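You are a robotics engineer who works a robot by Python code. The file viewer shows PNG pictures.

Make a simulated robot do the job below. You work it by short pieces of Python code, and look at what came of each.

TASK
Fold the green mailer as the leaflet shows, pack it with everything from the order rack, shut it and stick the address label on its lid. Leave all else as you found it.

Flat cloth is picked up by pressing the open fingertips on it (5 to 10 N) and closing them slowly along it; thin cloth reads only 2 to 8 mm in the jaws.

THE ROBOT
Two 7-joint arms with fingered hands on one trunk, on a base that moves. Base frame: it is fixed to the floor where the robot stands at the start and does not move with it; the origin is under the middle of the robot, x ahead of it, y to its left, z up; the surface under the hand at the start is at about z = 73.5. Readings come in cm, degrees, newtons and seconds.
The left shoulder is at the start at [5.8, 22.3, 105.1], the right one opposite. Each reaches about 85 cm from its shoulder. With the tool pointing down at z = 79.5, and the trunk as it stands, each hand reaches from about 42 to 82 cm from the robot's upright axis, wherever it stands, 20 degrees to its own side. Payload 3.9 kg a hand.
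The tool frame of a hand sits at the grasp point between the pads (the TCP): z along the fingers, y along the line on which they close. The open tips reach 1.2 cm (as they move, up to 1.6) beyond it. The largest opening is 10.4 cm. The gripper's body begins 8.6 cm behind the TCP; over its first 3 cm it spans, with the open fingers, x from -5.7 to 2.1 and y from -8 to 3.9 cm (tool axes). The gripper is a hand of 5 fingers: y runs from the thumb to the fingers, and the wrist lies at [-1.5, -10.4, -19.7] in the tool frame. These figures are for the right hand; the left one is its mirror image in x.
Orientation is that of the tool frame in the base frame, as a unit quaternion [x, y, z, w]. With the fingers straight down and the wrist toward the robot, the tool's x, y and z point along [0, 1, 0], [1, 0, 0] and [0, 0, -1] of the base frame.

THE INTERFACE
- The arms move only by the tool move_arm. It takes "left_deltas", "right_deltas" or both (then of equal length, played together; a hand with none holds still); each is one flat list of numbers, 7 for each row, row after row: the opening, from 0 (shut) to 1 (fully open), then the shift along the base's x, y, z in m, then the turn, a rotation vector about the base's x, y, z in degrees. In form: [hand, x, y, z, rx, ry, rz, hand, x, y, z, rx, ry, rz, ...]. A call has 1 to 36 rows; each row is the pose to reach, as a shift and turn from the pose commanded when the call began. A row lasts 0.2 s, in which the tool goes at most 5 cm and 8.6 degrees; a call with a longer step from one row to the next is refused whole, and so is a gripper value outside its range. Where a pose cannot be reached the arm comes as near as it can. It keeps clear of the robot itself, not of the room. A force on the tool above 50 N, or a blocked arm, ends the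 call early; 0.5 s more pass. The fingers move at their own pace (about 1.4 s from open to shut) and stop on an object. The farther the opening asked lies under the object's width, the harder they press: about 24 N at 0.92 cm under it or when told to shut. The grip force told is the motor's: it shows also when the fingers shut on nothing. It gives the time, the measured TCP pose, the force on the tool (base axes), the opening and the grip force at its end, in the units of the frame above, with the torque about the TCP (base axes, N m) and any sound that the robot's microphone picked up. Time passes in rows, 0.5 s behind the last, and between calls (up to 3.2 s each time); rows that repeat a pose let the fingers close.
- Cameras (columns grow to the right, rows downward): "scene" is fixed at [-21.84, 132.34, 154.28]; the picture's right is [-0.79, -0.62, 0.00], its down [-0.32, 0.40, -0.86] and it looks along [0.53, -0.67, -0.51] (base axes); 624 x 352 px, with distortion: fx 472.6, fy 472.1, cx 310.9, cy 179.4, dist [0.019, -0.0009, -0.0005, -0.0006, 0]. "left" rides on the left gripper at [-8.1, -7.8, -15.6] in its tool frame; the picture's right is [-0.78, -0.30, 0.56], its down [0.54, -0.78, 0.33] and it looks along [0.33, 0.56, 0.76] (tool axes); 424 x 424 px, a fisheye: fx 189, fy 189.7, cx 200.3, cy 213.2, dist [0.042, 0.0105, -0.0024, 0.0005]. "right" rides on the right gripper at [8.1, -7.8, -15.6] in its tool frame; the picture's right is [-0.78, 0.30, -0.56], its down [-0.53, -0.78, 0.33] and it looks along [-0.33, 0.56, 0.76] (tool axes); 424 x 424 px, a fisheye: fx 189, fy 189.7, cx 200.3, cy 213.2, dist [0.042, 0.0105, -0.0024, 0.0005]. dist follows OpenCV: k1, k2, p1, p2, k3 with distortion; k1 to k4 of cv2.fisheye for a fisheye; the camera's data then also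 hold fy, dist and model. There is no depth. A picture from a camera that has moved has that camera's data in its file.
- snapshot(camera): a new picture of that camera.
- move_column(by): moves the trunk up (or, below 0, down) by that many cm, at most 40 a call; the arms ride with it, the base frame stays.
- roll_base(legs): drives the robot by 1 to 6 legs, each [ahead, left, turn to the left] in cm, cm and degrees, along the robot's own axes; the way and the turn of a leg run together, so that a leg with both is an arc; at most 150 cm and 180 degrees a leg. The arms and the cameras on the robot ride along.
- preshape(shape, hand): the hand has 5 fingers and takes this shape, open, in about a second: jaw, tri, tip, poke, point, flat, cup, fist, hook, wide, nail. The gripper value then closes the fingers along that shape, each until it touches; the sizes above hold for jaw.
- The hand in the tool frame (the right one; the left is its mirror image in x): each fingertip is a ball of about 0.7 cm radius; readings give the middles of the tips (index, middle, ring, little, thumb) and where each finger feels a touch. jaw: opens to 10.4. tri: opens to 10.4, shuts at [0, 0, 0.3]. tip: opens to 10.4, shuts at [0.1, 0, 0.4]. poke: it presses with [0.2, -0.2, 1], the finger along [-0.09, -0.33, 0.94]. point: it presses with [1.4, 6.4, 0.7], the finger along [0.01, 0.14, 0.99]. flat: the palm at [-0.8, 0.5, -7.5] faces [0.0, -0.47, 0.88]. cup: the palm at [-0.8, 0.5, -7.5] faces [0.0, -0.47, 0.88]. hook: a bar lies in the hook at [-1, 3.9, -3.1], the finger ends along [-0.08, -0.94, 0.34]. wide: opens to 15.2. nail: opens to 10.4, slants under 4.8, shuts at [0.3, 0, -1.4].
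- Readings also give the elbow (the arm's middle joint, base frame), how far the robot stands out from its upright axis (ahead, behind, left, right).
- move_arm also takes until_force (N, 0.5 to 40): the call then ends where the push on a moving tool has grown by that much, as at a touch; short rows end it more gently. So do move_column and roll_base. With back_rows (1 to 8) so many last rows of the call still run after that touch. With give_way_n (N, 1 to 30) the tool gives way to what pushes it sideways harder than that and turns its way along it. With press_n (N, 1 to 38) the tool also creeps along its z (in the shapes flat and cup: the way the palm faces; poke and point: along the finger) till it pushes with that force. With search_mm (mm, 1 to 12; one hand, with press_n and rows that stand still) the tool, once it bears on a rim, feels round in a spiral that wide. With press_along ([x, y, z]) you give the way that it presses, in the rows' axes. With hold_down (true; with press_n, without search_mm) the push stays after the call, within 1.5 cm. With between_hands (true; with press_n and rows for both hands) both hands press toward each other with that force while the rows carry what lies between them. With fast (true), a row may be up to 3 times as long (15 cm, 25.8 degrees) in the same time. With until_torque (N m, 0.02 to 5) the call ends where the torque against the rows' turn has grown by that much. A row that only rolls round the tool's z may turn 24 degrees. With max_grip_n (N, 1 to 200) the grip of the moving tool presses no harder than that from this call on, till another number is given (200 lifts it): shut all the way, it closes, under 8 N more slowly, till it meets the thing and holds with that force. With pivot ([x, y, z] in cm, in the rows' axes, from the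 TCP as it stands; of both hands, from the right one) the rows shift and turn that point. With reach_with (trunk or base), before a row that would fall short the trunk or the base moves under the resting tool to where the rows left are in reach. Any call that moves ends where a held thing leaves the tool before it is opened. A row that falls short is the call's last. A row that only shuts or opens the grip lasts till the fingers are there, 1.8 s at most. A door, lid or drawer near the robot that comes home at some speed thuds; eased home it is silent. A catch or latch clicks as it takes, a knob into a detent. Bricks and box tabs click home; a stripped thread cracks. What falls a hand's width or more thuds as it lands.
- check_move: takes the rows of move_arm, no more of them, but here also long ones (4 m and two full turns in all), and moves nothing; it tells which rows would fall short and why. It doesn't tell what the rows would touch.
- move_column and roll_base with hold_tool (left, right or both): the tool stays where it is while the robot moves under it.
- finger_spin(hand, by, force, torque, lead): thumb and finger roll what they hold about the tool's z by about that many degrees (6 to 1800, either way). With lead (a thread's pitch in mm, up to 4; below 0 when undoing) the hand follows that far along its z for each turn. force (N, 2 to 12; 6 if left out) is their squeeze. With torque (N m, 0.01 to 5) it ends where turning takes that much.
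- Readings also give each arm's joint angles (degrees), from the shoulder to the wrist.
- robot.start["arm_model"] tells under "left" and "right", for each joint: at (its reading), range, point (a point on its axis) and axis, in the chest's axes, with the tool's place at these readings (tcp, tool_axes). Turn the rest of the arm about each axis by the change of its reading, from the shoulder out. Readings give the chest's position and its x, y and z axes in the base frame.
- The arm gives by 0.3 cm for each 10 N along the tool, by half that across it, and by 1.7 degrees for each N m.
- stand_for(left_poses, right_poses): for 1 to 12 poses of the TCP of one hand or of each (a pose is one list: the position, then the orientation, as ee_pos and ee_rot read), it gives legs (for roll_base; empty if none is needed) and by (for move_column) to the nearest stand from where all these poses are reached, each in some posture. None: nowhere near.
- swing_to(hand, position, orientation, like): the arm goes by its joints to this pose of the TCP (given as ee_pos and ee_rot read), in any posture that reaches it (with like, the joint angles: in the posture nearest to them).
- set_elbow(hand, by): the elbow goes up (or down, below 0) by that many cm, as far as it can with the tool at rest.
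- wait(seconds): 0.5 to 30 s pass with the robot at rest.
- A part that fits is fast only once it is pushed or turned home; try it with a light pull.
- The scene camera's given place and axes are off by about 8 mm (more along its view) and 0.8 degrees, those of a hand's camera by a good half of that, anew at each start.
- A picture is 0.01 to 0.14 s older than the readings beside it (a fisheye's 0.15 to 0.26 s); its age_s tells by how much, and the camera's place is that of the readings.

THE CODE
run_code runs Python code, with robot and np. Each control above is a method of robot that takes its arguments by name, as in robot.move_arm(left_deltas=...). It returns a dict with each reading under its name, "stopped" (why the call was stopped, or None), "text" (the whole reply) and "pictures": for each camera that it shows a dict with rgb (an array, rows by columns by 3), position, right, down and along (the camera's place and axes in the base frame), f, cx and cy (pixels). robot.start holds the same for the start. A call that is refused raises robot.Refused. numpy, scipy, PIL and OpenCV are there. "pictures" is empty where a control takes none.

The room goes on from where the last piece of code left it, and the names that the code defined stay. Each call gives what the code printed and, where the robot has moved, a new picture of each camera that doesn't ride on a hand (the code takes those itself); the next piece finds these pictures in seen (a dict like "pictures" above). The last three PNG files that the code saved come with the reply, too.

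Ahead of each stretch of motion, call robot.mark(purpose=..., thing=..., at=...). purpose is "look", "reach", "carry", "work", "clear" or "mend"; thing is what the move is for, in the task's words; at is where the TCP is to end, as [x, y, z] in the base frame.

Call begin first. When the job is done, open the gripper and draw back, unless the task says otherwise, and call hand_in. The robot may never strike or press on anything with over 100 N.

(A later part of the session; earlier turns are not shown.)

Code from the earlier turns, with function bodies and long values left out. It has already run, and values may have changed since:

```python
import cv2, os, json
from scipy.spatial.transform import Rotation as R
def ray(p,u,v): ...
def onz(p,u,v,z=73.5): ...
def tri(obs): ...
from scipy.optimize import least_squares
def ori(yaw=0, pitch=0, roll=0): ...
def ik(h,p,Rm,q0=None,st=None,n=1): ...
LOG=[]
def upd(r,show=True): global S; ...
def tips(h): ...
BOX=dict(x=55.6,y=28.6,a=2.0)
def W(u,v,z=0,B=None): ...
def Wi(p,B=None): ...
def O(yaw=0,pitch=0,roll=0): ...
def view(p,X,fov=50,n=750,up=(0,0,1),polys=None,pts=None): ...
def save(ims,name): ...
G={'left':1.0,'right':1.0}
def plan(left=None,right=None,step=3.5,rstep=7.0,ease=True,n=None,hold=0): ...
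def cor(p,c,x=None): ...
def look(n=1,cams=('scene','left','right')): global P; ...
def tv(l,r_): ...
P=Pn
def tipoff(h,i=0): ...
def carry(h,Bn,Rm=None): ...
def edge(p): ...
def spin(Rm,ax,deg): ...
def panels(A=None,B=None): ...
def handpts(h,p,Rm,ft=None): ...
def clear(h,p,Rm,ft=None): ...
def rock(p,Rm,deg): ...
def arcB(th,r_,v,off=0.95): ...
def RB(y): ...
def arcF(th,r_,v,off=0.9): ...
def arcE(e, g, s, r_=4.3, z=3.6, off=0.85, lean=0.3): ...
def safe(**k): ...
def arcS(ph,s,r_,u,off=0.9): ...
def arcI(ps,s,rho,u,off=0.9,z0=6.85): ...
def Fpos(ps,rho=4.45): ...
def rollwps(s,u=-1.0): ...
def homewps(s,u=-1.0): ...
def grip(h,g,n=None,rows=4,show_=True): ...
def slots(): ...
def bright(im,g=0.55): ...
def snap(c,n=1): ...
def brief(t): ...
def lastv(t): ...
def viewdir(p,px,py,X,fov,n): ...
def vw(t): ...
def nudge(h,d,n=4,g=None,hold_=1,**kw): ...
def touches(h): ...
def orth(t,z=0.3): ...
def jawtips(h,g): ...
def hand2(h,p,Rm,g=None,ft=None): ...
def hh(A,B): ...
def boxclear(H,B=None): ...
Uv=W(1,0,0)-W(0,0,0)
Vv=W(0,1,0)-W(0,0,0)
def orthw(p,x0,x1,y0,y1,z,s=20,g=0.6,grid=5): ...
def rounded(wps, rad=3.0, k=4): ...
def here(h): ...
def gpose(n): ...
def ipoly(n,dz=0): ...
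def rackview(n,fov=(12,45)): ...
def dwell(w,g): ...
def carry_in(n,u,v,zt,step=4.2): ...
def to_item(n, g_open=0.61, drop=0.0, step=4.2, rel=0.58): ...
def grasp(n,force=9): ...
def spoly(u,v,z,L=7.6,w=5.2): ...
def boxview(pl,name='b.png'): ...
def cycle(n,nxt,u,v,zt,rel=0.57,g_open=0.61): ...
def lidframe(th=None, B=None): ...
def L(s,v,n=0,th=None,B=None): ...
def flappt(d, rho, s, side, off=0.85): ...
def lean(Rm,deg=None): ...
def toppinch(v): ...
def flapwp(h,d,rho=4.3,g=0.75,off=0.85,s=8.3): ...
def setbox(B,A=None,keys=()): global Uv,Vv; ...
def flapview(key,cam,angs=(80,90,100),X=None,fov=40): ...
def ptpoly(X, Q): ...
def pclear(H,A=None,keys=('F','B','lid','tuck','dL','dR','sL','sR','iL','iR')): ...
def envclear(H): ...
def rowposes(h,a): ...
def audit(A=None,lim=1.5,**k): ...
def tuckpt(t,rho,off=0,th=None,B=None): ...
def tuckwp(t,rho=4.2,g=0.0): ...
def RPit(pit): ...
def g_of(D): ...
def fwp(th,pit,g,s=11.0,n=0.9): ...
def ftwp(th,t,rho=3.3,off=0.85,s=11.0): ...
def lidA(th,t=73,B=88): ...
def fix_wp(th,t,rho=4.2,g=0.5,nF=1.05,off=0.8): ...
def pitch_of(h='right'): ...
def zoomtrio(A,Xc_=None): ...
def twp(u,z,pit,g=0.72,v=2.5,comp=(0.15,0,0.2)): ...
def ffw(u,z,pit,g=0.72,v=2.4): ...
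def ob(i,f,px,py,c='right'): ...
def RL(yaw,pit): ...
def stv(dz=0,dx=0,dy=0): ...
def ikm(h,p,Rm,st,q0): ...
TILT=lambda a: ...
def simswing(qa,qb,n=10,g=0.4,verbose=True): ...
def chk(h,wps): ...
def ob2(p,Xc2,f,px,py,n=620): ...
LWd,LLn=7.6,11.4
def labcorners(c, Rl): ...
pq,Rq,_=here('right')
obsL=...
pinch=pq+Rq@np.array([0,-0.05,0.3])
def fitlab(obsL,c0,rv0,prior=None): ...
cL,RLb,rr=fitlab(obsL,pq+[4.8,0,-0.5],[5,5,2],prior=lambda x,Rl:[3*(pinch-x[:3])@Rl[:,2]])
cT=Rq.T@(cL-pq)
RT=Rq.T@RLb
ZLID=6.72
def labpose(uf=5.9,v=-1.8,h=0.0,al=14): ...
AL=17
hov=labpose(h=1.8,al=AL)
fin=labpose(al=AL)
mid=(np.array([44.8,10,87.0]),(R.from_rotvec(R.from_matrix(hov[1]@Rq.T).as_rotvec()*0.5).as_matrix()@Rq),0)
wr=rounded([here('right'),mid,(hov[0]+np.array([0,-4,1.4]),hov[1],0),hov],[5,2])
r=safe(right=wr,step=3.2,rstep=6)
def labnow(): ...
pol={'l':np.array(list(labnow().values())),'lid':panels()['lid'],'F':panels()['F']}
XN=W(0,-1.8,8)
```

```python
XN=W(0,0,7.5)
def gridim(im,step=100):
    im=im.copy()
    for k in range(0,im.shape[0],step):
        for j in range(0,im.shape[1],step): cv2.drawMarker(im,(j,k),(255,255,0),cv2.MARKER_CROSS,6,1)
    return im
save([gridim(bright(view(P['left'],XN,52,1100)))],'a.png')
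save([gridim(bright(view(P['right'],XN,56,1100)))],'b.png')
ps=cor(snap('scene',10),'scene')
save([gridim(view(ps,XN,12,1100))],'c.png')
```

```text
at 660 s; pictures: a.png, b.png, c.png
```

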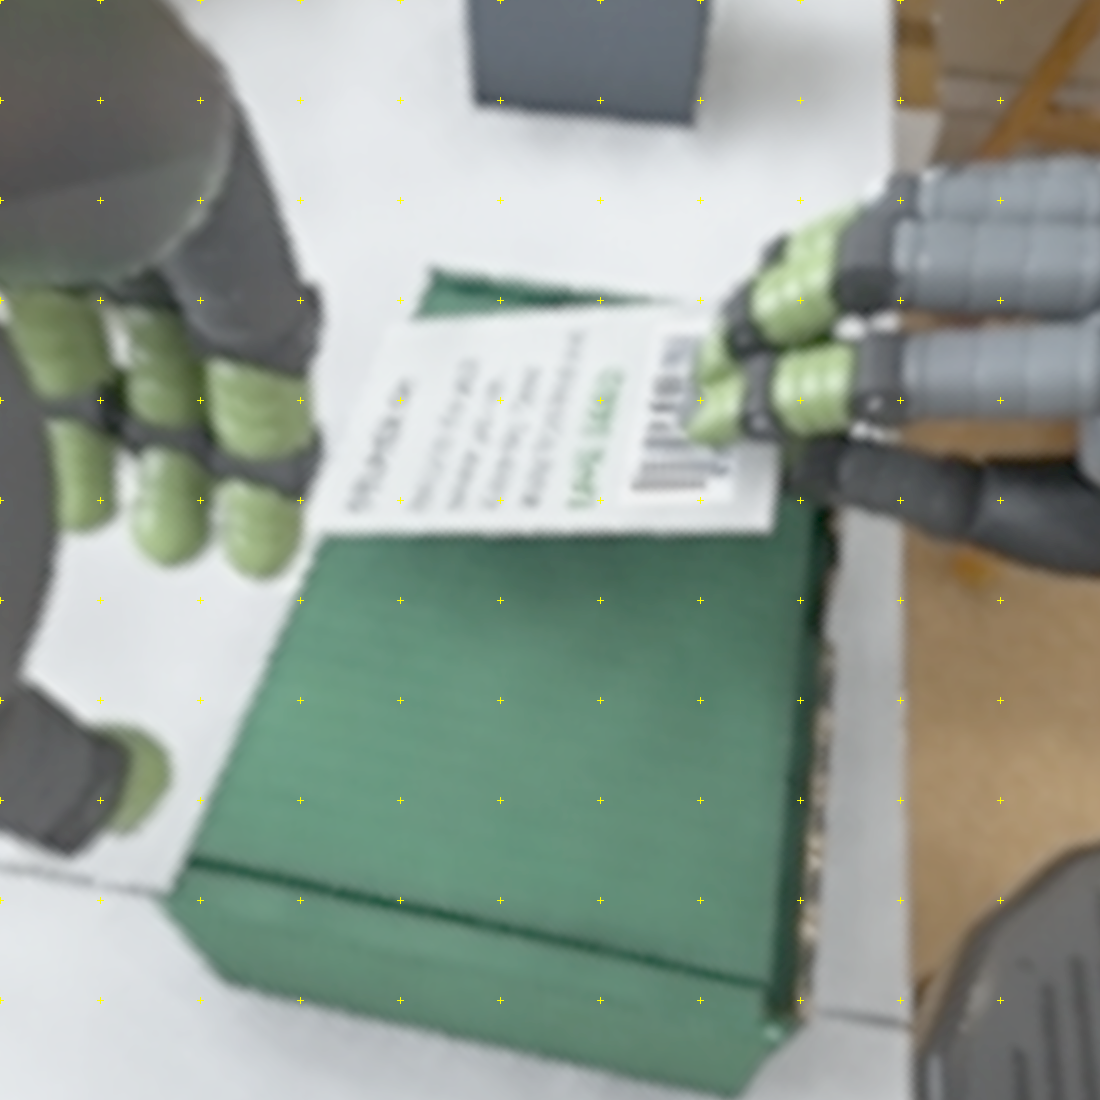

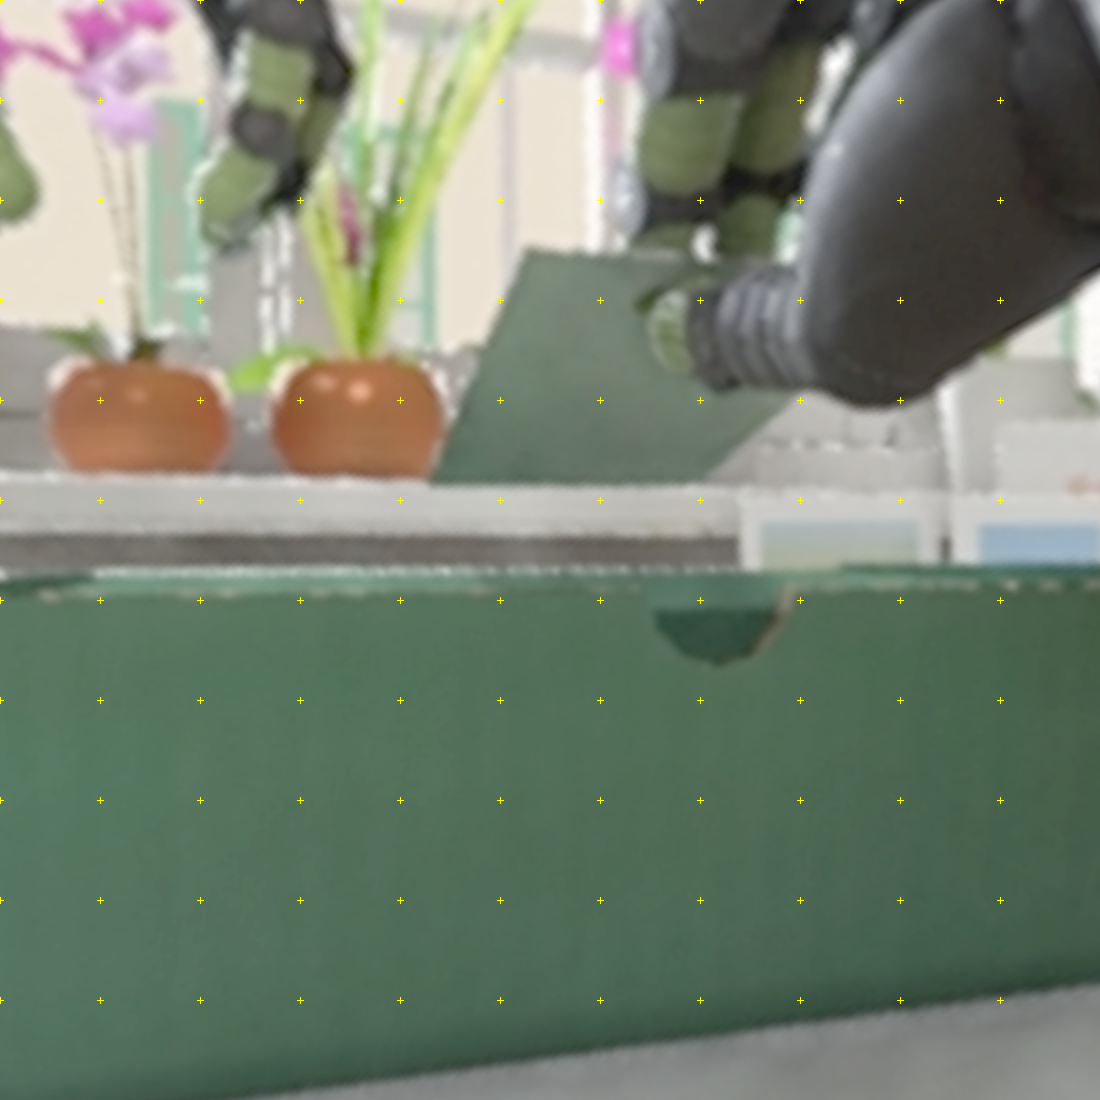

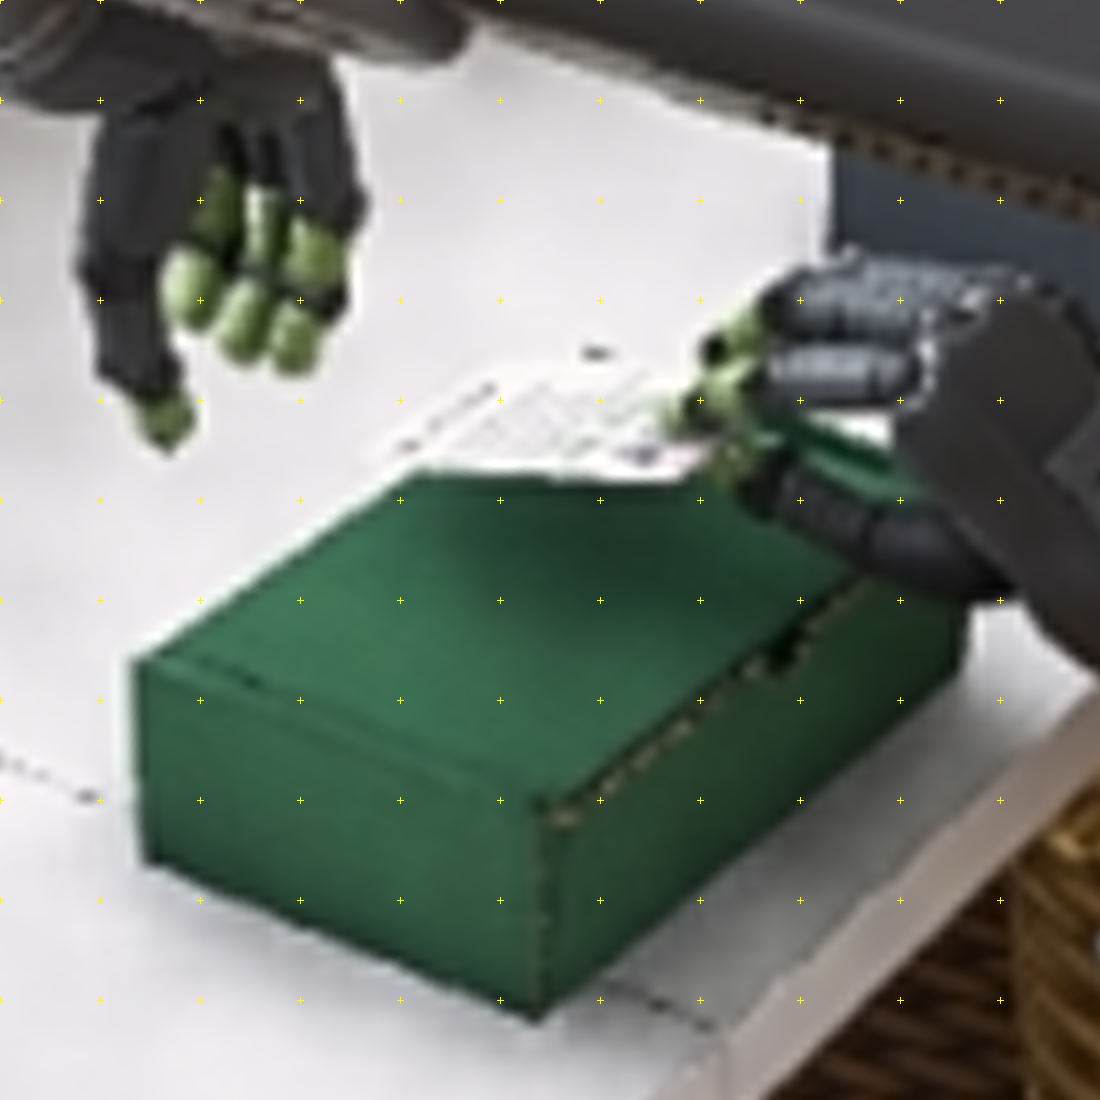

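```python
oL=lambda x_,y_:ob2(P['left'],XN,52,x_,y_,1100); oR=lambda x_,y_:ob2(P['right'],XN,56,x_,y_,1100); oS=lambda x_,y_:ob2(ps,XN,12,x_,y_,1100)
for nm,o_,z_ in (('lid BL',oL(188,858),6.8),('lid FL',oL(767,988),6.4),('lid back mid',oL(325,537),6.8),('lid back',oL(415,318),6.8),('box BR',oL(432,268),6.8),('lid front',oL(812,540),6.4),('wall front',oL(833,550),6.75),('wall front L',oL(806,1000),6.75),('bottom FL',oL(735,1098),0),('bottom BL',oL(222,978),0)):
    print(nm,Wi(onz(*o_,73.5+z_)).round(2))
for nm,oo in (('NL',[oL(772,534),oR(527,248)]),('NL3',[oL(772,534),oS(675,483)]),('FL',[oL(308,535),oR(428,485)]),('FR',[oL(385,321),oR(693,486)]),('notch',[oR(720,664),oS(782,668)])):
    Xk,e=tri(oo); print(nm,Wi(Xk).round(2),np.round(e,2))
print({k:Wi(v).round(2) for k,v in labnow().items()})
def onu(o_,u_):
    w_=ray(*o_); p_=np.array(o_[0]['position']); t_=((W(u_,0,0)-p_)@Uv)/(w_@Uv); return Wi(p_+t_*w_).round(2)
print('back edge by right cam',onu(oR(300,573),6.5),onu(oR(700,573),6.5),'notch',onu(oR(650,594),-7.1),onu(oR(793,590),-7.1),onu(oR(720,664),-7.1),'lid front',onu(oR(715,609),-6.4),'table',onu(oR(700,1038),-6.7))
print('FL',onu(oR(428,485),5.9),'FR',onu(oR(693,486),5.9),'NL',onu(oR(527,248),-5.0),'thumb underside',onu(oR(735,388),-6.5),onu(oR(870,408),-9.5))
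print('scene',Wi(onz(*oS(538,1025),73.55)).round(2),Wi(onz(*oS(143,862),73.55)).round(2),Wi(onz(*oS(962,668),73.55)).round(2))
```

```text
lid BL [6.26 9.54 6.8 ]
lid FL [-6.66  9.63  6.4 ]
lid back mid [6.15 0.29 6.8 ]
lid back [ 6.15 -8.7   6.8 ]
box BR [  6.27 -11.19   6.8 ]
lid front [-6.84 -2.58  6.4 ]
wall front [-7.37 -2.07  6.75]
wall front L [-7.43  9.82  6.75]
bottom FL [-6.92 10.47  0.  ]
bottom BL [ 6.84 10.29  0.  ]
NL [-5.28  1.97 12.15] [0.11 0.11]
NL3 [-5.3   1.96 12.2 ] [0.15 0.15]
FL [5.64 1.8  9.15] [0.14 0.14]
FR [ 5.94 -5.84  9.31] [0.1 0.1]
notch [-7.28 -0.58  5.83] [0.1 0.1]
{'FL': array([5.74, 1.84, 8.81]), 'FR': array([ 5.74, -5.76,  8.84]), 'NR': array([-5.18, -5.75, 12.14]), 'NL': array([-5.18,  1.85, 12.1 ])}
back edge by right cam [6.5  4.88 6.94] [ 6.5 -6.4  6.9] notch [-7.1   0.52  6.78] [-7.1  -1.8   6.82] [-7.1  -0.59  5.74] lid front [-6.4  -0.84  6.52] table [-6.7  -0.44  0.08]
FL [5.9  1.64 9.25] FR [ 5.9  -5.92  9.37] NL [-5.    1.81 12.32] thumb underside [-6.5  -1.13  9.95] [-9.5  -1.56  9.23]
scene [-6.69 10.15  0.05] [ 6.73 10.12  0.05] [ -6.73 -11.61   0.05]
at 660 s; pictures: none, as the robot has not moved
```

```python
setbox(dict(BOX,x=BOX['x']-0.1,y=BOX['y']-0.5))   # box centre as just measured; lid spans u -6.65..6.3
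pq,Rq,_=here('right')
Rf=R.from_rotvec(Uv*np.radians(0.8)).as_matrix()@Rq
pf=pq-0.33*Uv-0.3*Vv+np.array([0,0,-2.38])
wr=[(pf+np.array([0,0,1.0]),Rf,0),(pf,Rf,0)]
wl=rounded([here('left'),(W(4.5,-1.85,13.0),O(-90,1),0.3),(W(4.5,-1.85,9.2),O(-90,1),0.3)],[3])
aa=plan(left=wl,step=2.5,rstep=5); nr=len(aa['left_deltas'])//7
ar=plan(right=wr,step=0.6,rstep=3,n=6)['right_deltas']; aa['right_deltas']=ar+ar[-7:]*(nr-6)
print(nr,robot.check_move(**aa)['text'][:50])
PL,PR=rowposes('left',aa),rowposes('right',aa)
for a_,b_ in zip(PL,PR): print(Wi(a_[0]).round(1),Wi(b_[0]).round(1),hh(hand2('left',*a_),hand2('right',*b_)))
print(chk('left',[(W(4.5,-1.85,8),O(-90,1),0.3),(W(0,-1.85,9),O(-90,1),0.3),(W(-4.5,-1.85,8),O(-90,1),0.3)])[:200])
```

```text
7 every row is in reach
left fingertips at the last 
[ 4.5  8.4 15.4] [-4.1 -1.  11.6] (8.8, 'id0.66', 'id1')
[ 4.5  6.  14.8] [-4.2 -1.1 11.1] (7.7, 'id0.66', 'id1')
[ 4.5  3.6 14.3] [-4.3 -1.2 10.7] (7.0, 'id1', 'id1')
[ 4.5  1.2 13.7] [-4.3 -1.2 10.2] (6.7, 'id1', 'md1')
[ 4.5 -1.1 12.7] [-4.3 -1.2  9.7] (6.6, 'id1', 'md1')
[ 4.5 -1.9 10.4] [-4.3 -1.2  9.4] (6.5, 'id0.66', 'rd1')
[ 4.5 -1.9  9.2] [-4.3 -1.2  9.4] (6.4, 'id0.33', 'rd1')
every row is in reach
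left fingertips at the last pose, as now bent (base frame): [[43.9, 24.3, 81.0], [45.6, 24.3, 81.0], [47.2, 24.2, 81.4], [48.8, 24.0, 82.6], [44.5, 28.9, 81.1]]
at 660 s; pictures: scene
```

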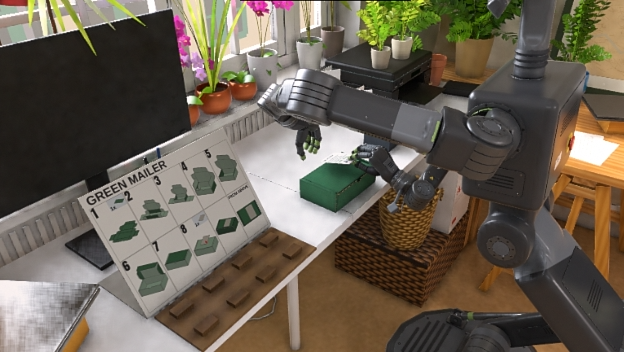

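```python
robot.mark(purpose='carry',thing='address label',at=[float(x) for x in pf])
r=robot.move_arm(**aa); upd(r); LOG.append(r['text'])
print(Wi(here('right')[0]).round(2),Wi(pf).round(2),np.array([Wi(t) for t in tips('left')]).round(2))
look(4)
XN=W(0,-1.5,7.2)
save([gridim(view(P['left'],XN,70,1000))],'a.png')
save([gridim(bright(view(P['right'],XN,50,1000)))],'b.png')
```

```text
t 662.2 stopped: None
  left [53.42 26.61 82.62] F [-0.6, -0.5, -0.1] w 3.26 g 0.1 jaw q [102, 12, -123, 66, -31, 42, 112]
  right [44.94 27.43 82.77] F [0.1, 0.1, -0.3] w 0.02 g 11.7 jaw q [43, 20, -100, 98, -78, -95, 98]
  extra {'right_touch': [[0.66, 0.12, 0.27], [-0.97, -0.11, 0.25], [-2.7, -0.23, -0.09], None, [-0.14, -0.06, 0.17]], "left joints allow a turn about the tool's z of": [40.0, -30.0], "right joints allow a turn about the tool's z of": [110.0, -220.0]}
[-4.14 -1.03  9.27] [-4.33 -1.23  9.44] [[ 3.72 -4.15  8.76]
 [ 5.43 -4.19  8.78]
 [ 6.98 -4.29  9.13]
 [ 8.63 -4.47 10.42]
 [ 4.39  0.48  8.91]]
at 662 s; pictures: scene, a.png, b.png
```

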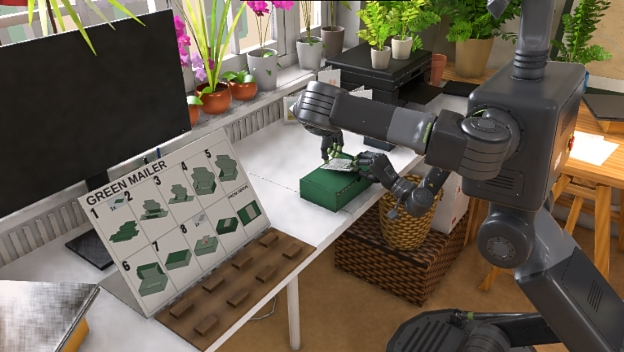

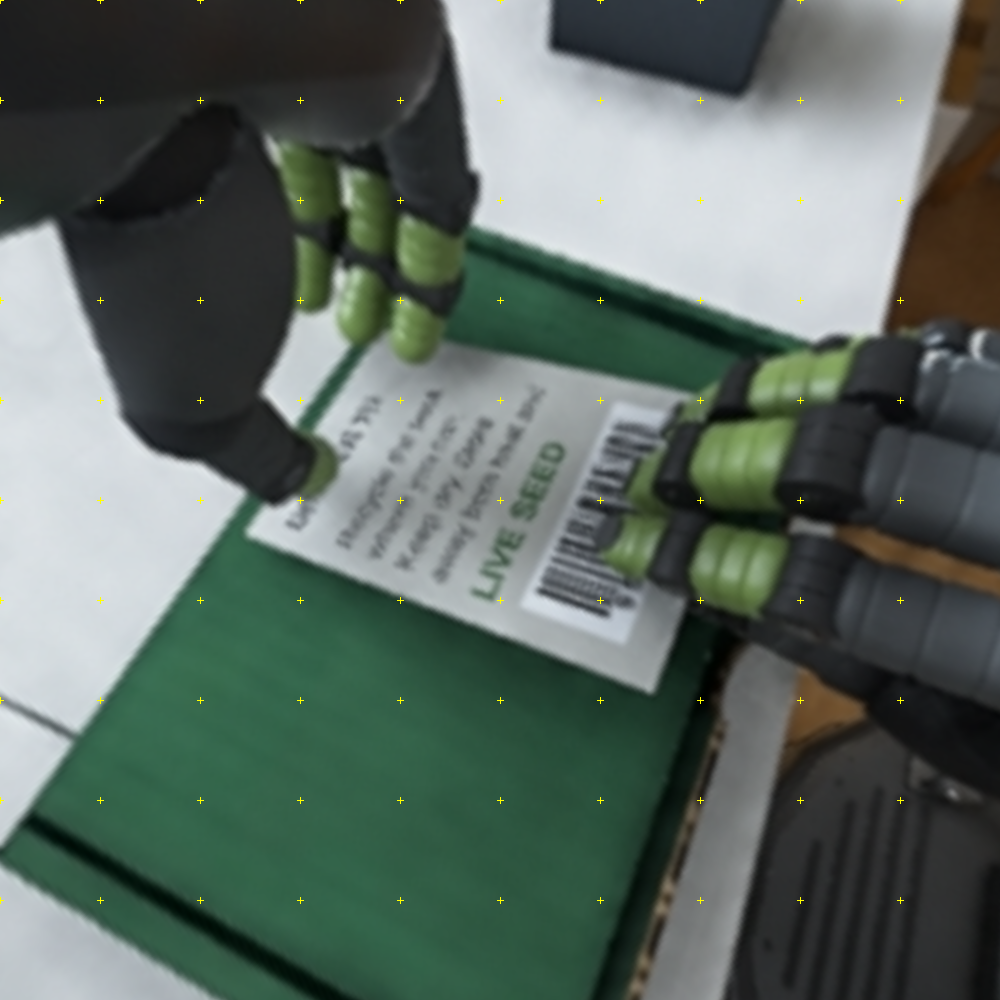

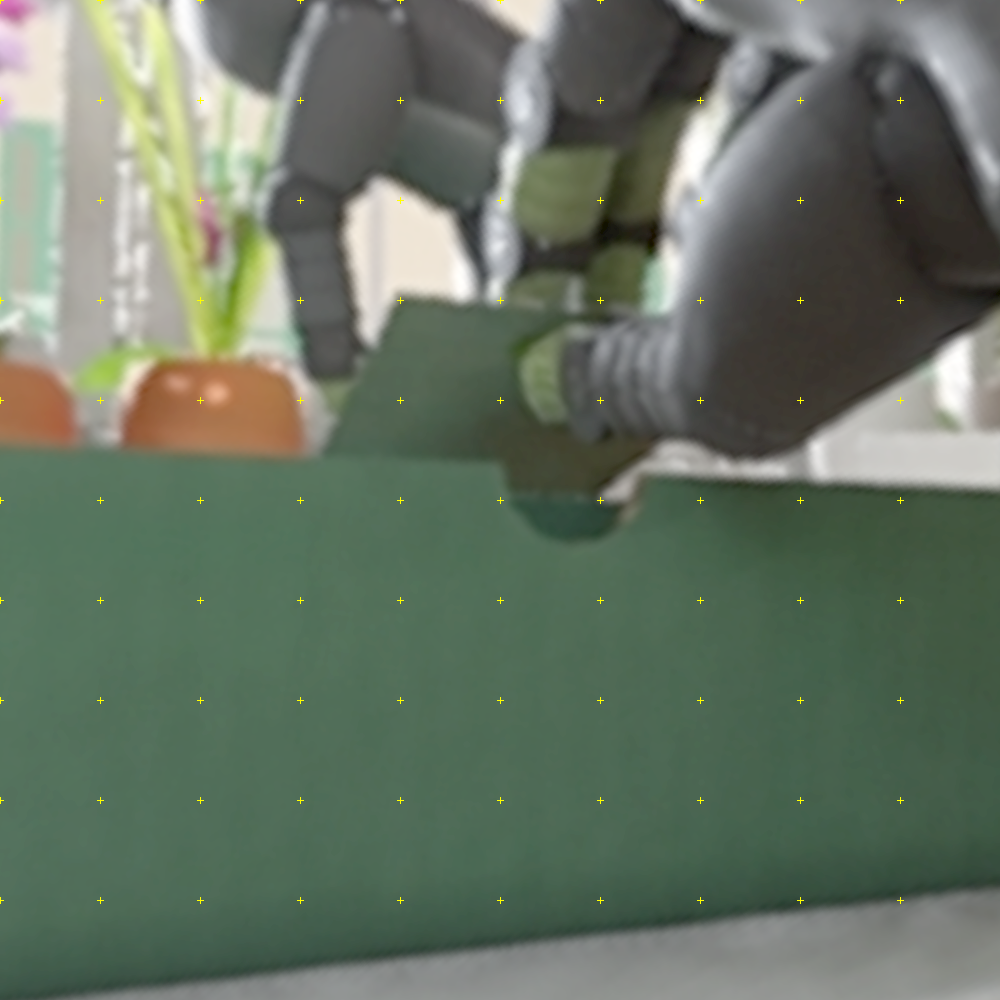

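```python
oL=lambda x_,y_:ob2(P['left'],XN,70,x_,y_,1000); oR=lambda x_,y_:ob2(P['right'],XN,50,x_,y_,1000)
for nm,o_,z_ in (('lid BL',oL(22,818),6.85),('lid back',oL(238,510),6.85),('lid back',oL(356,346),6.85),('label FL',oL(246,537),6.88),('label far edge',oL(372,350),6.88),('label right edge',oL(450,340),7.3),('lid front',oL(592,980),6.5),('lid front',oL(690,660),6.5),('lid left',oL(300,985),6.7),('lid right',oL(600,305),6.7)):
    print(nm,Wi(onz(*o_,73.5+z_)).round(2))
Xk,e=tri([oL(655,694),oR(398,293)]); print('NL',Wi(Xk).round(2),np.round(e,2))
```

```text
lid BL [ 6.55 10.16  6.85]
lid back [6.44 1.63 6.85]
lid back [ 6.27 -4.56  6.85]
label FL [5.77 2.22 6.88]
label far edge [ 5.73 -4.62  6.88]
label right edge [ 3.56 -5.67  7.3 ]
lid front [-6.38  7.65  6.5 ]
lid front [-6.14  0.27  6.5 ]
lid left [-0.83 10.27  6.7 ]
lid right [ 0.07 -9.34  6.7 ]
NL [-5.25  2.22  9.81] [0.08 0.08]
at 662 s; pictures: none, as the robot has not moved
```

```python
robot.mark(purpose='work',thing='address label',at=[float(x) for x in here('left')[0]+np.array([0,0,-0.8])])
r=robot.move_arm(left_deltas=[0.3,0,0,0,0,0,0]*6,press_n=4,press_along=[0,0,-1],hold_down=True); upd(r); LOG.append(r['text'])
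print(np.array([Wi(t) for t in tips('left')]).round(2))
look(3)
save([view(P['left'],XN,70,800),bright(view(P['right'],XN,50,800))],'a.png')
```

```text
t 663.9 stopped: None
  left [53.6  26.58 82.04] F [-0.2, -0.4, 4.7] w 3.16 g 0.1 jaw q [101, 12, -123, 66, -31, 42, 111]
  right [44.91 27.43 82.75] F [0.3, 0.3, -0.9] w 0.0 g 11.6 jaw q [43, 20, -100, 98, -78, -95, 98]
  extra {'left_mean force': [0.15, -0.16, 2.12], 'left_still pressing with': 4, 'left_touch': [[-0.96, 2.35, 1.25], None, None, None, None], 'right_mean force': [-0.22, -0.12, -0.54], 'right_touch': [[0.61, 0.11, 0.31], [-0.98, -0.1, 0.31], [-2.66, -0.36, -0.09], None, [-0.05, -0.14, 0.31]], "left joints allow a turn about the tool's z of": [40.0, -30.0]}
[[ 3.94 -4.08  8.23]
 [ 5.61 -4.22  8.21]
 [ 7.16 -4.32  8.56]
 [ 8.81 -4.5   9.84]
 [ 4.57  0.45  8.32]]
at 664 s; pictures: scene, a.png
```

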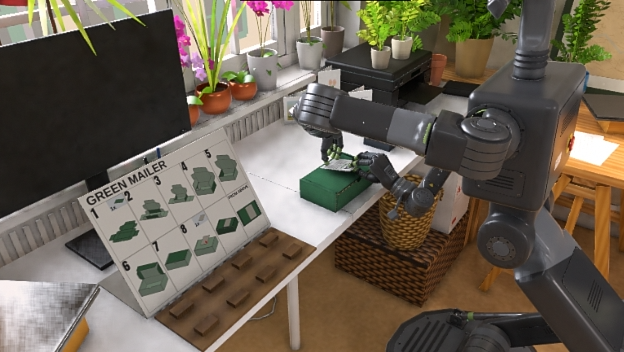

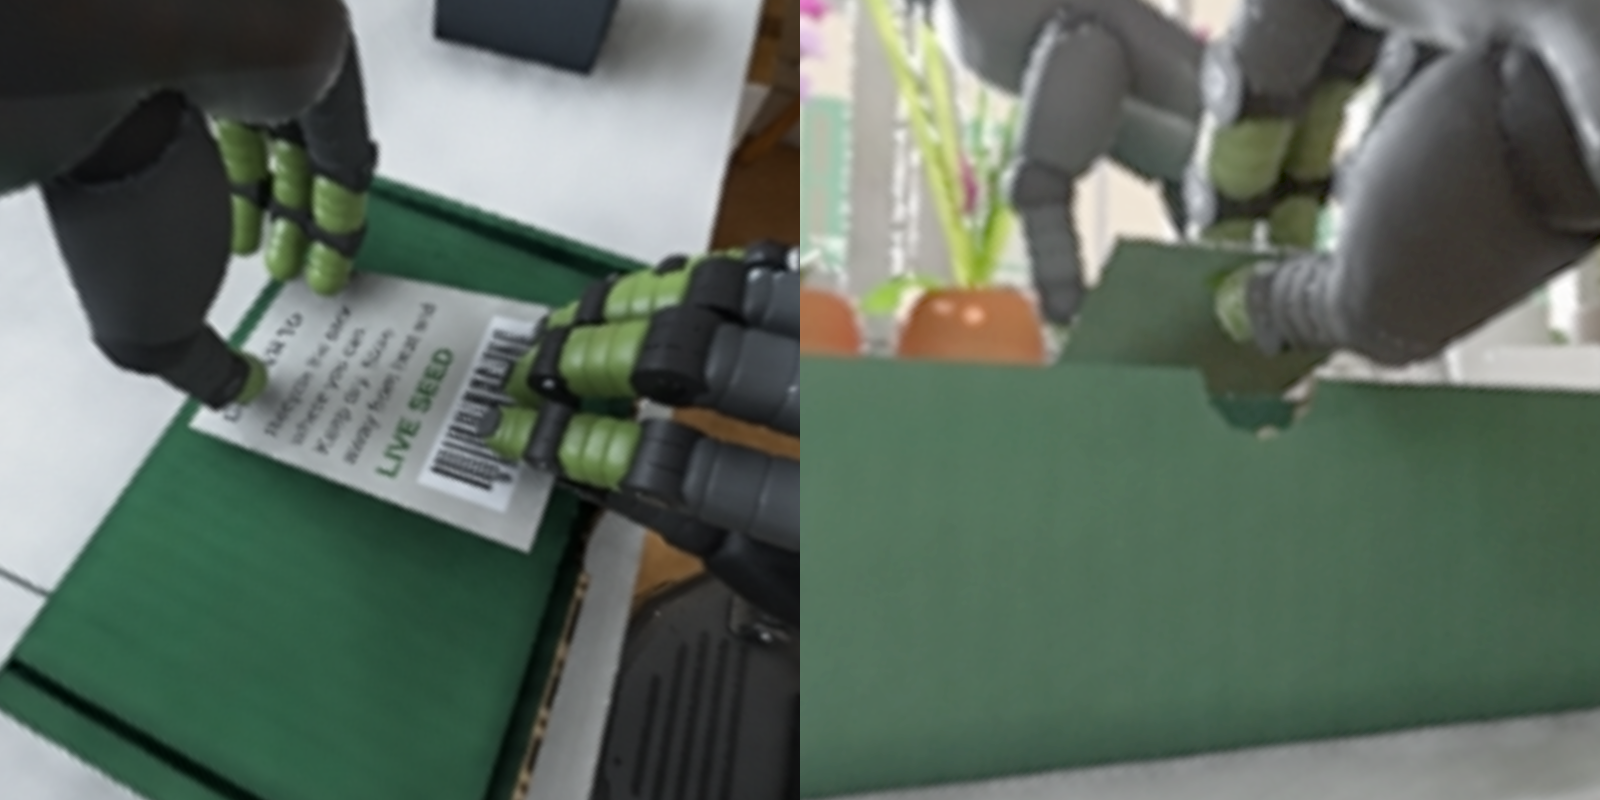

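```python
dv=(-Uv+0.38*Vv)
prof=[(0.06,0,0.15),(0.12,0.0,0.4),(0.12,0.3,0.45),(0.12,0.8,0.45),(0.12,1.3,0.35),(0.12,1.8,0.2),(0.12,2.4,0.1),(0.12,3.1,0.1),(0.12,3.7,0.1)]
rows=[float(x) for g_,d_,z_ in prof for x in (g_,*((dv*d_+np.array([0,0,z_]))/100),0,0,0)]
print(robot.check_move(right_deltas=rows)['text'][:30])
robot.mark(purpose='clear',thing='address label',at=[float(x) for x in here('right')[0]+dv*3.7])
r=robot.move_arm(right_deltas=rows,until_force=6); G['right']=0.12; upd(r); LOG.append(r['text'])
print(np.array([Wi(t) for t in tips('left')]).round(2))
look(3)
save([gridim(view(P['left'],XN,70,1000))],'a.png'); save([bright(view(P['right'],XN,50,700)),view(P['scene'],XN,12,700)],'b.png')
```

```text
every row is in reach
right fi
t 666.4 stopped: None
  left [53.57 26.74 81.47] F [-0.3, -0.4, 2.0] w 3.2 g 0.1 jaw q [100, 12, -123, 65, -31, 42, 111]
  right [41.19 28.73 82.84] F [0.6, -0.7, 0.0] w 1.3 g 0.0 jaw q [40, 18, -102, 100, -81, -98, 94]
  extra {'left_still pressing with': 4, 'left_touch': [None, [1.18, 2.04, 1.23], None, None, [-0.33, -2.62, 1.16]], "right joints allow a turn about the tool's z of": [110.0, -240.0]}
[[ 3.92 -4.11  7.59]
 [ 5.58 -4.06  7.63]
 [ 7.13 -4.16  7.98]
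 [ 8.78 -4.34  9.27]
 [ 4.54  0.61  7.76]]
at 666 s; pictures: scene, a.png, b.png
```

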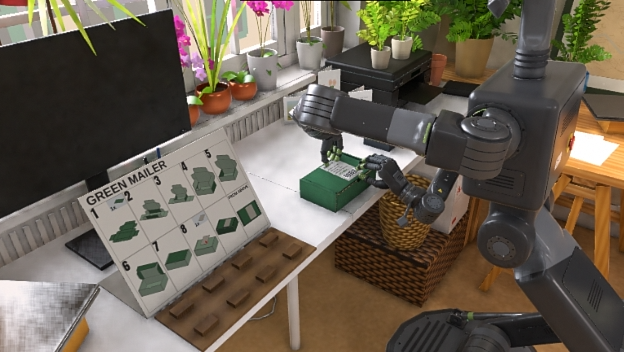

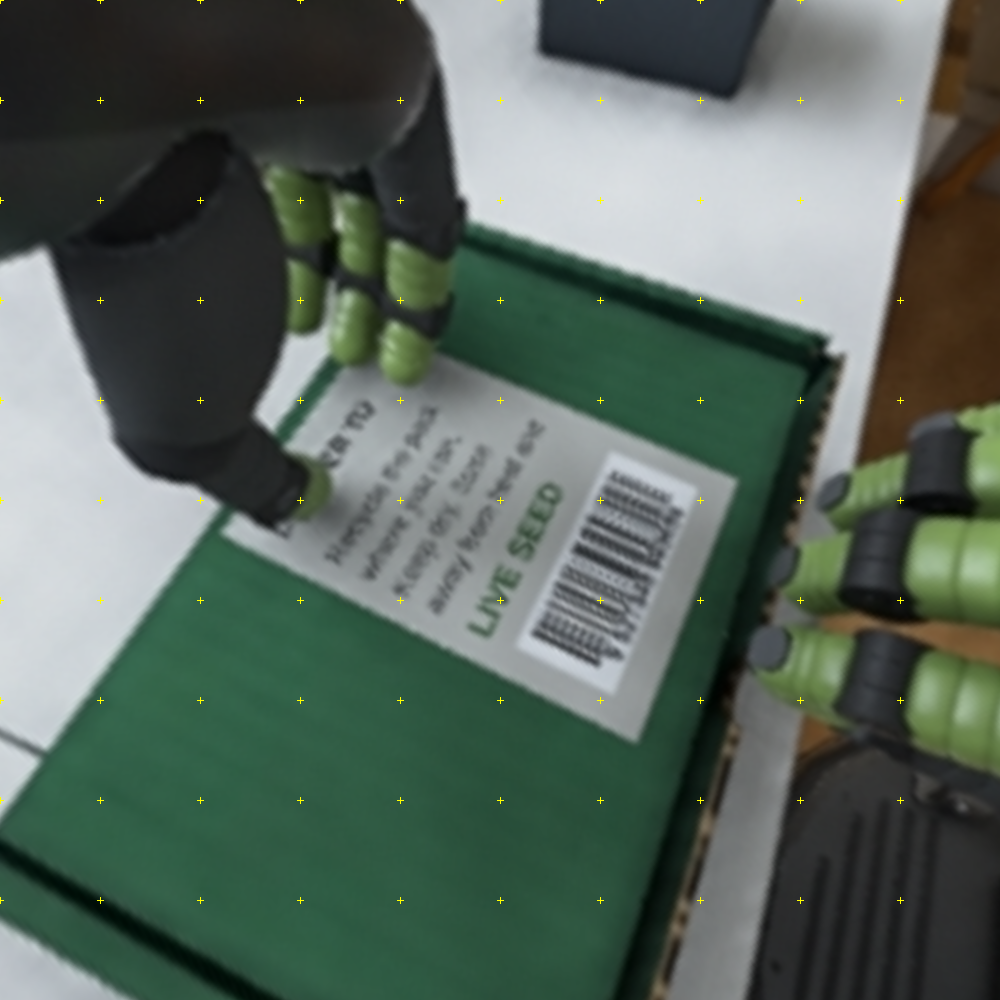

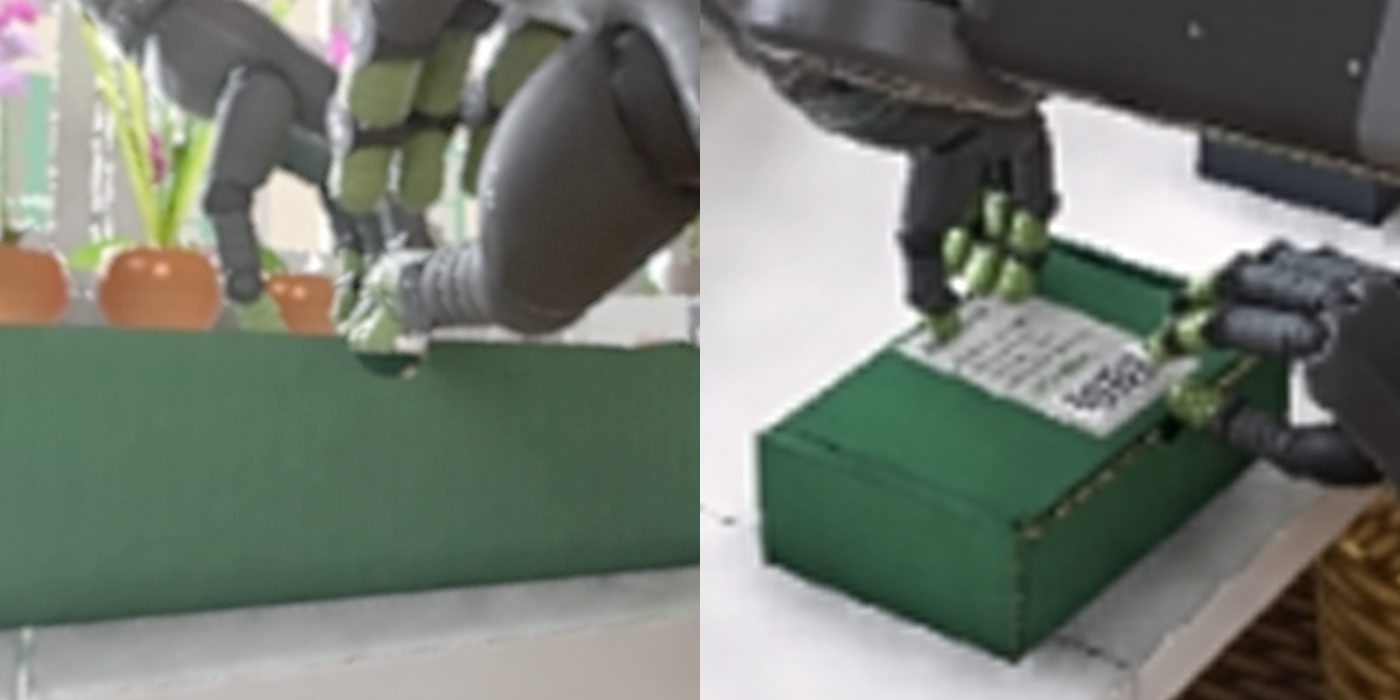

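```python
robot.mark(purpose='work',thing='address label',at=[float(x) for x in here('left')[0]+np.array([0,0,-0.2])])
r=robot.move_arm(left_deltas=[0.3,0,0,0,0,0,0]*7,press_n=13,press_along=[0,0,-1]); upd(r); LOG.append(r['text'])
pl,Rl_,_=here('left'); pq,Rq,_=here('right')
wl=rounded([here('left'),(pl+np.array([0,0,1.6]),Rl_,0.3),(pl-4.5*Uv+np.array([0,0,1.6]),Rl_,0.3),(pl-4.5*Uv+np.array([0,0,0.75]),Rl_,0.3)],[0.8,0.8])
wr=[(pq+np.array([-3.0,-2.0,0.8]),Rq,0.3),(pq+np.array([-5.5,-14,3.0]),Rq,0.6)]
wr=rounded([here('right')]+wr,[2])
audit(left=wl,right=wr,step=2.2,rstep=5,lim=1.0)
```

```text
t 668.0 stopped: None
  left [53.62 26.68 81.4 ] F [-0.9, 1.1, 13.3] w 3.12 g 0.1 jaw q [100, 11, -123, 65, -31, 42, 111]
  right [41.17 28.72 82.86] F [0.9, 0.5, 0.1] w 1.3 g 0.1 jaw q [41, 18, -102, 100, -81, -98, 94]
  extra {'left_mean force': [-0.46, 0.52, 11.59], 'left_touch': [None, [1.03, 2.12, 1.19], None, None, [-0.36, -2.74, 1.19]], 'right_mean force': [-0.07, -0.05, -0.05], "left joints allow a turn about the tool's z of": [40.0, -30.0]}
rows 9 every row is in reach left fingertips at the last pose, as now bent (base frame): [[48.4, 24.3, 81.1], [50.1, 24.3, 81.1], [51.7, 24.2, 81.5], [53.3, 24.1, 82.8
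  0 {'l:B': (0.9, 'rd1'), 'l:lid': (0.4, 'md1')}
  8 {'l:lid': (0.9, 'md1')}
at 668 s; pictures: scene
```

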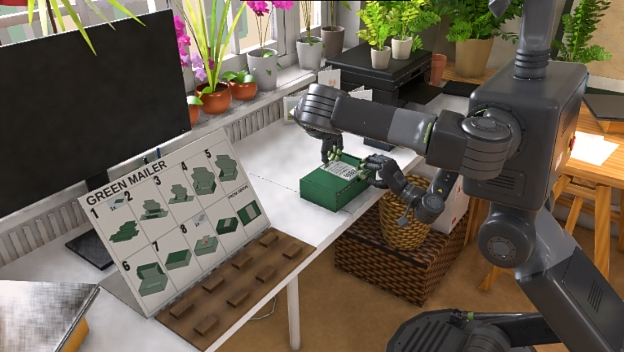

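```python
wr=rounded([here('right'),(pq+np.array([-3.0,-2.5,1.0]),Rq,0.3),(np.array([34.5,8,88.0]),ori(2,70),1.0)],[2])
audit(left=wl,right=wr,step=3.0,rstep=5,lim=0.3)
robot.mark(purpose='work',thing='address label',at=[float(x) for x in pl-4.5*Uv])
r=safe(left=wl,right=wr,step=3.0,rstep=5)
if r is not None:
    r=robot.move_arm(left_deltas=[0.3,0,0,0,0,0,0]*7,press_n=11,press_along=[0,0,-1]); upd(r); LOG.append(r['text'])
    print(np.array([Wi(t) for t in tips('left')]).round(2))
    look(3)
    save([view(P['left'],XN,75,700),view(P['scene'],XN,12,700)],'a.png')
```

```text
rows 9 every row is in reach left fingertips at the last pose, as now bent (base frame): [[48.4, 24.3, 81.1], [50.1, 24.3, 81.1], [51.7, 24.2, 81.5], [53.3, 24.1, 82.8
t 670.8 stopped: None
  left [48.96 26.52 81.44] F [0.0, 0.9, -0.3] w 3.12 g 0.0 jaw q [105, 15, -126, 80, -33, 33, 116]
  right [34.5   8.01 87.87] F [0.4, 0.2, 0.1] w 9.75 g 0.1 jaw q [37, 61, -105, 134, -86, -97, 107]
  extra {"left joints allow a turn about the tool's z of": [90.0, -30.0], "right joints allow a turn about the tool's z of": [110.0, -70.0]}
t 672.5 stopped: None
  left [49.03 26.43 81.28] F [1.0, 1.1, 11.0] w 2.99 g 0.2 jaw q [105, 15, -126, 79, -33, 33, 116]
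  right [34.38  8.26 87.9 ] F [0.5, -0.9, 0.5] w 9.75 g 0.0 jaw q [36, 60, -105, 134, -86, -97, 107]
  extra {'left_mean force': [0.13, 0.62, 9.72], 'left_touch': [None, [1.49, 2.08, 1.23], None, None, [-0.35, -2.64, 1.18]], 'right_mean force': [0.2, 0.11, -0.12], "left joints allow a turn about the tool's z of": [90.0, -30.0]}
[[-0.66 -4.23  7.39]
 [ 1.05 -4.35  7.43]
 [ 2.6  -4.44  7.78]
 [ 4.25 -4.63  9.06]
 [-0.09  0.3   7.44]]
at 674 s; pictures: scene, a.png
```

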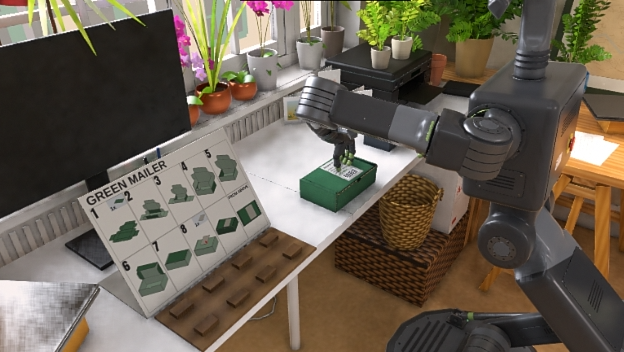

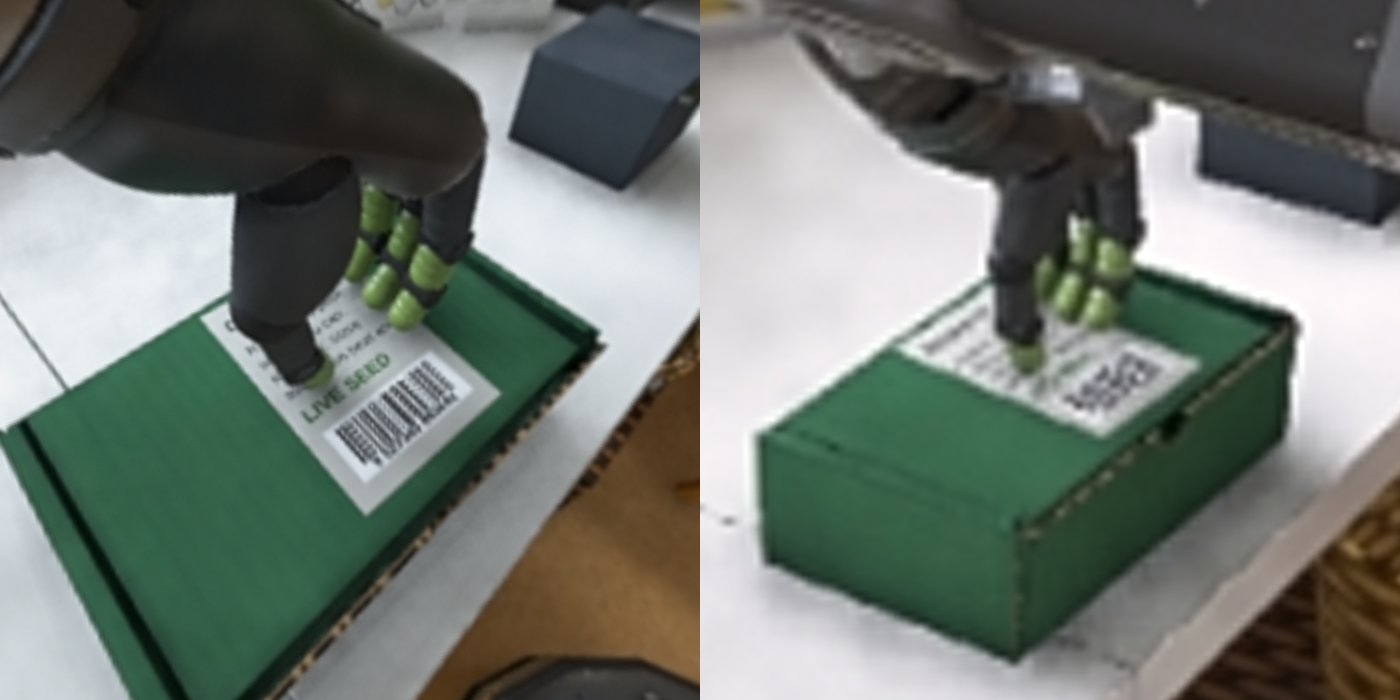

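```python
pl,Rl_,_=here('left')
wl=rounded([here('left'),(pl+np.array([0,0,1.5]),Rl_,0.3),(pl-4.1*Uv+0.1*Vv+np.array([0,0,1.5]),Rl_,0.3),(pl-4.1*Uv+0.1*Vv+np.array([0,0,0.6]),Rl_,0.3)],[0.8,0.8])
robot.mark(purpose='work',thing='address label',at=[float(x) for x in pl-4.1*Uv])
r=safe(left=wl,step=1.5,rstep=5)
if r is not None:
    r=robot.move_arm(left_deltas=[0.3,0,0,0,0,0,0]*7,press_n=8,press_along=[0,0,-1]); upd(r); LOG.append(r['text'])
    print(np.array([Wi(t) for t in tips('left')]).round(2))
    look(4); PA=P
    save([view(P['left'],XN,75,700),view(P['scene'],XN,12,700)],'a.png')
```

```text
t 675.8 stopped: None
  left [44.74 26.55 81.33] F [0.4, -0.2, 0.5] w 2.9 g 0.2 jaw q [109, 17, -130, 91, -34, 25, 121]
  right [34.45  8.17 87.79] F [0.5, 0.0, 0.0] w 9.75 g 0.0 jaw q [37, 61, -105, 134, -86, -97, 107]
  extra {"left joints allow a turn about the tool's z of": [350.0, -20.0]}
t 677.5 stopped: None
  left [44.91 26.46 81.25] F [-1.7, 0.5, 8.2] w 2.91 g 0.0 jaw q [108, 16, -130, 91, -34, 25, 121]
  right [34.39  8.22 87.96] F [-0.7, 0.1, -0.4] w 9.75 g 0.3 jaw q [36, 60, -105, 134, -86, -97, 107]
  extra {'left_mean force': [-0.55, 0.61, 6.71], 'left_touch': [None, [1.5, 2.08, 1.17], None, None, [-0.46, -2.76, 1.16]], 'right_mean force': [0.21, 0.01, -0.28], "left joints allow a turn about the tool's z of": [350.0, -20.0]}
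[[-4.79 -4.32  7.38]
 [-3.09 -4.26  7.33]
 [-1.53 -4.4   7.75]
 [ 0.12 -4.59  9.03]
 [-4.16  0.39  7.44]]
at 680 s; pictures: scene, a.png
```

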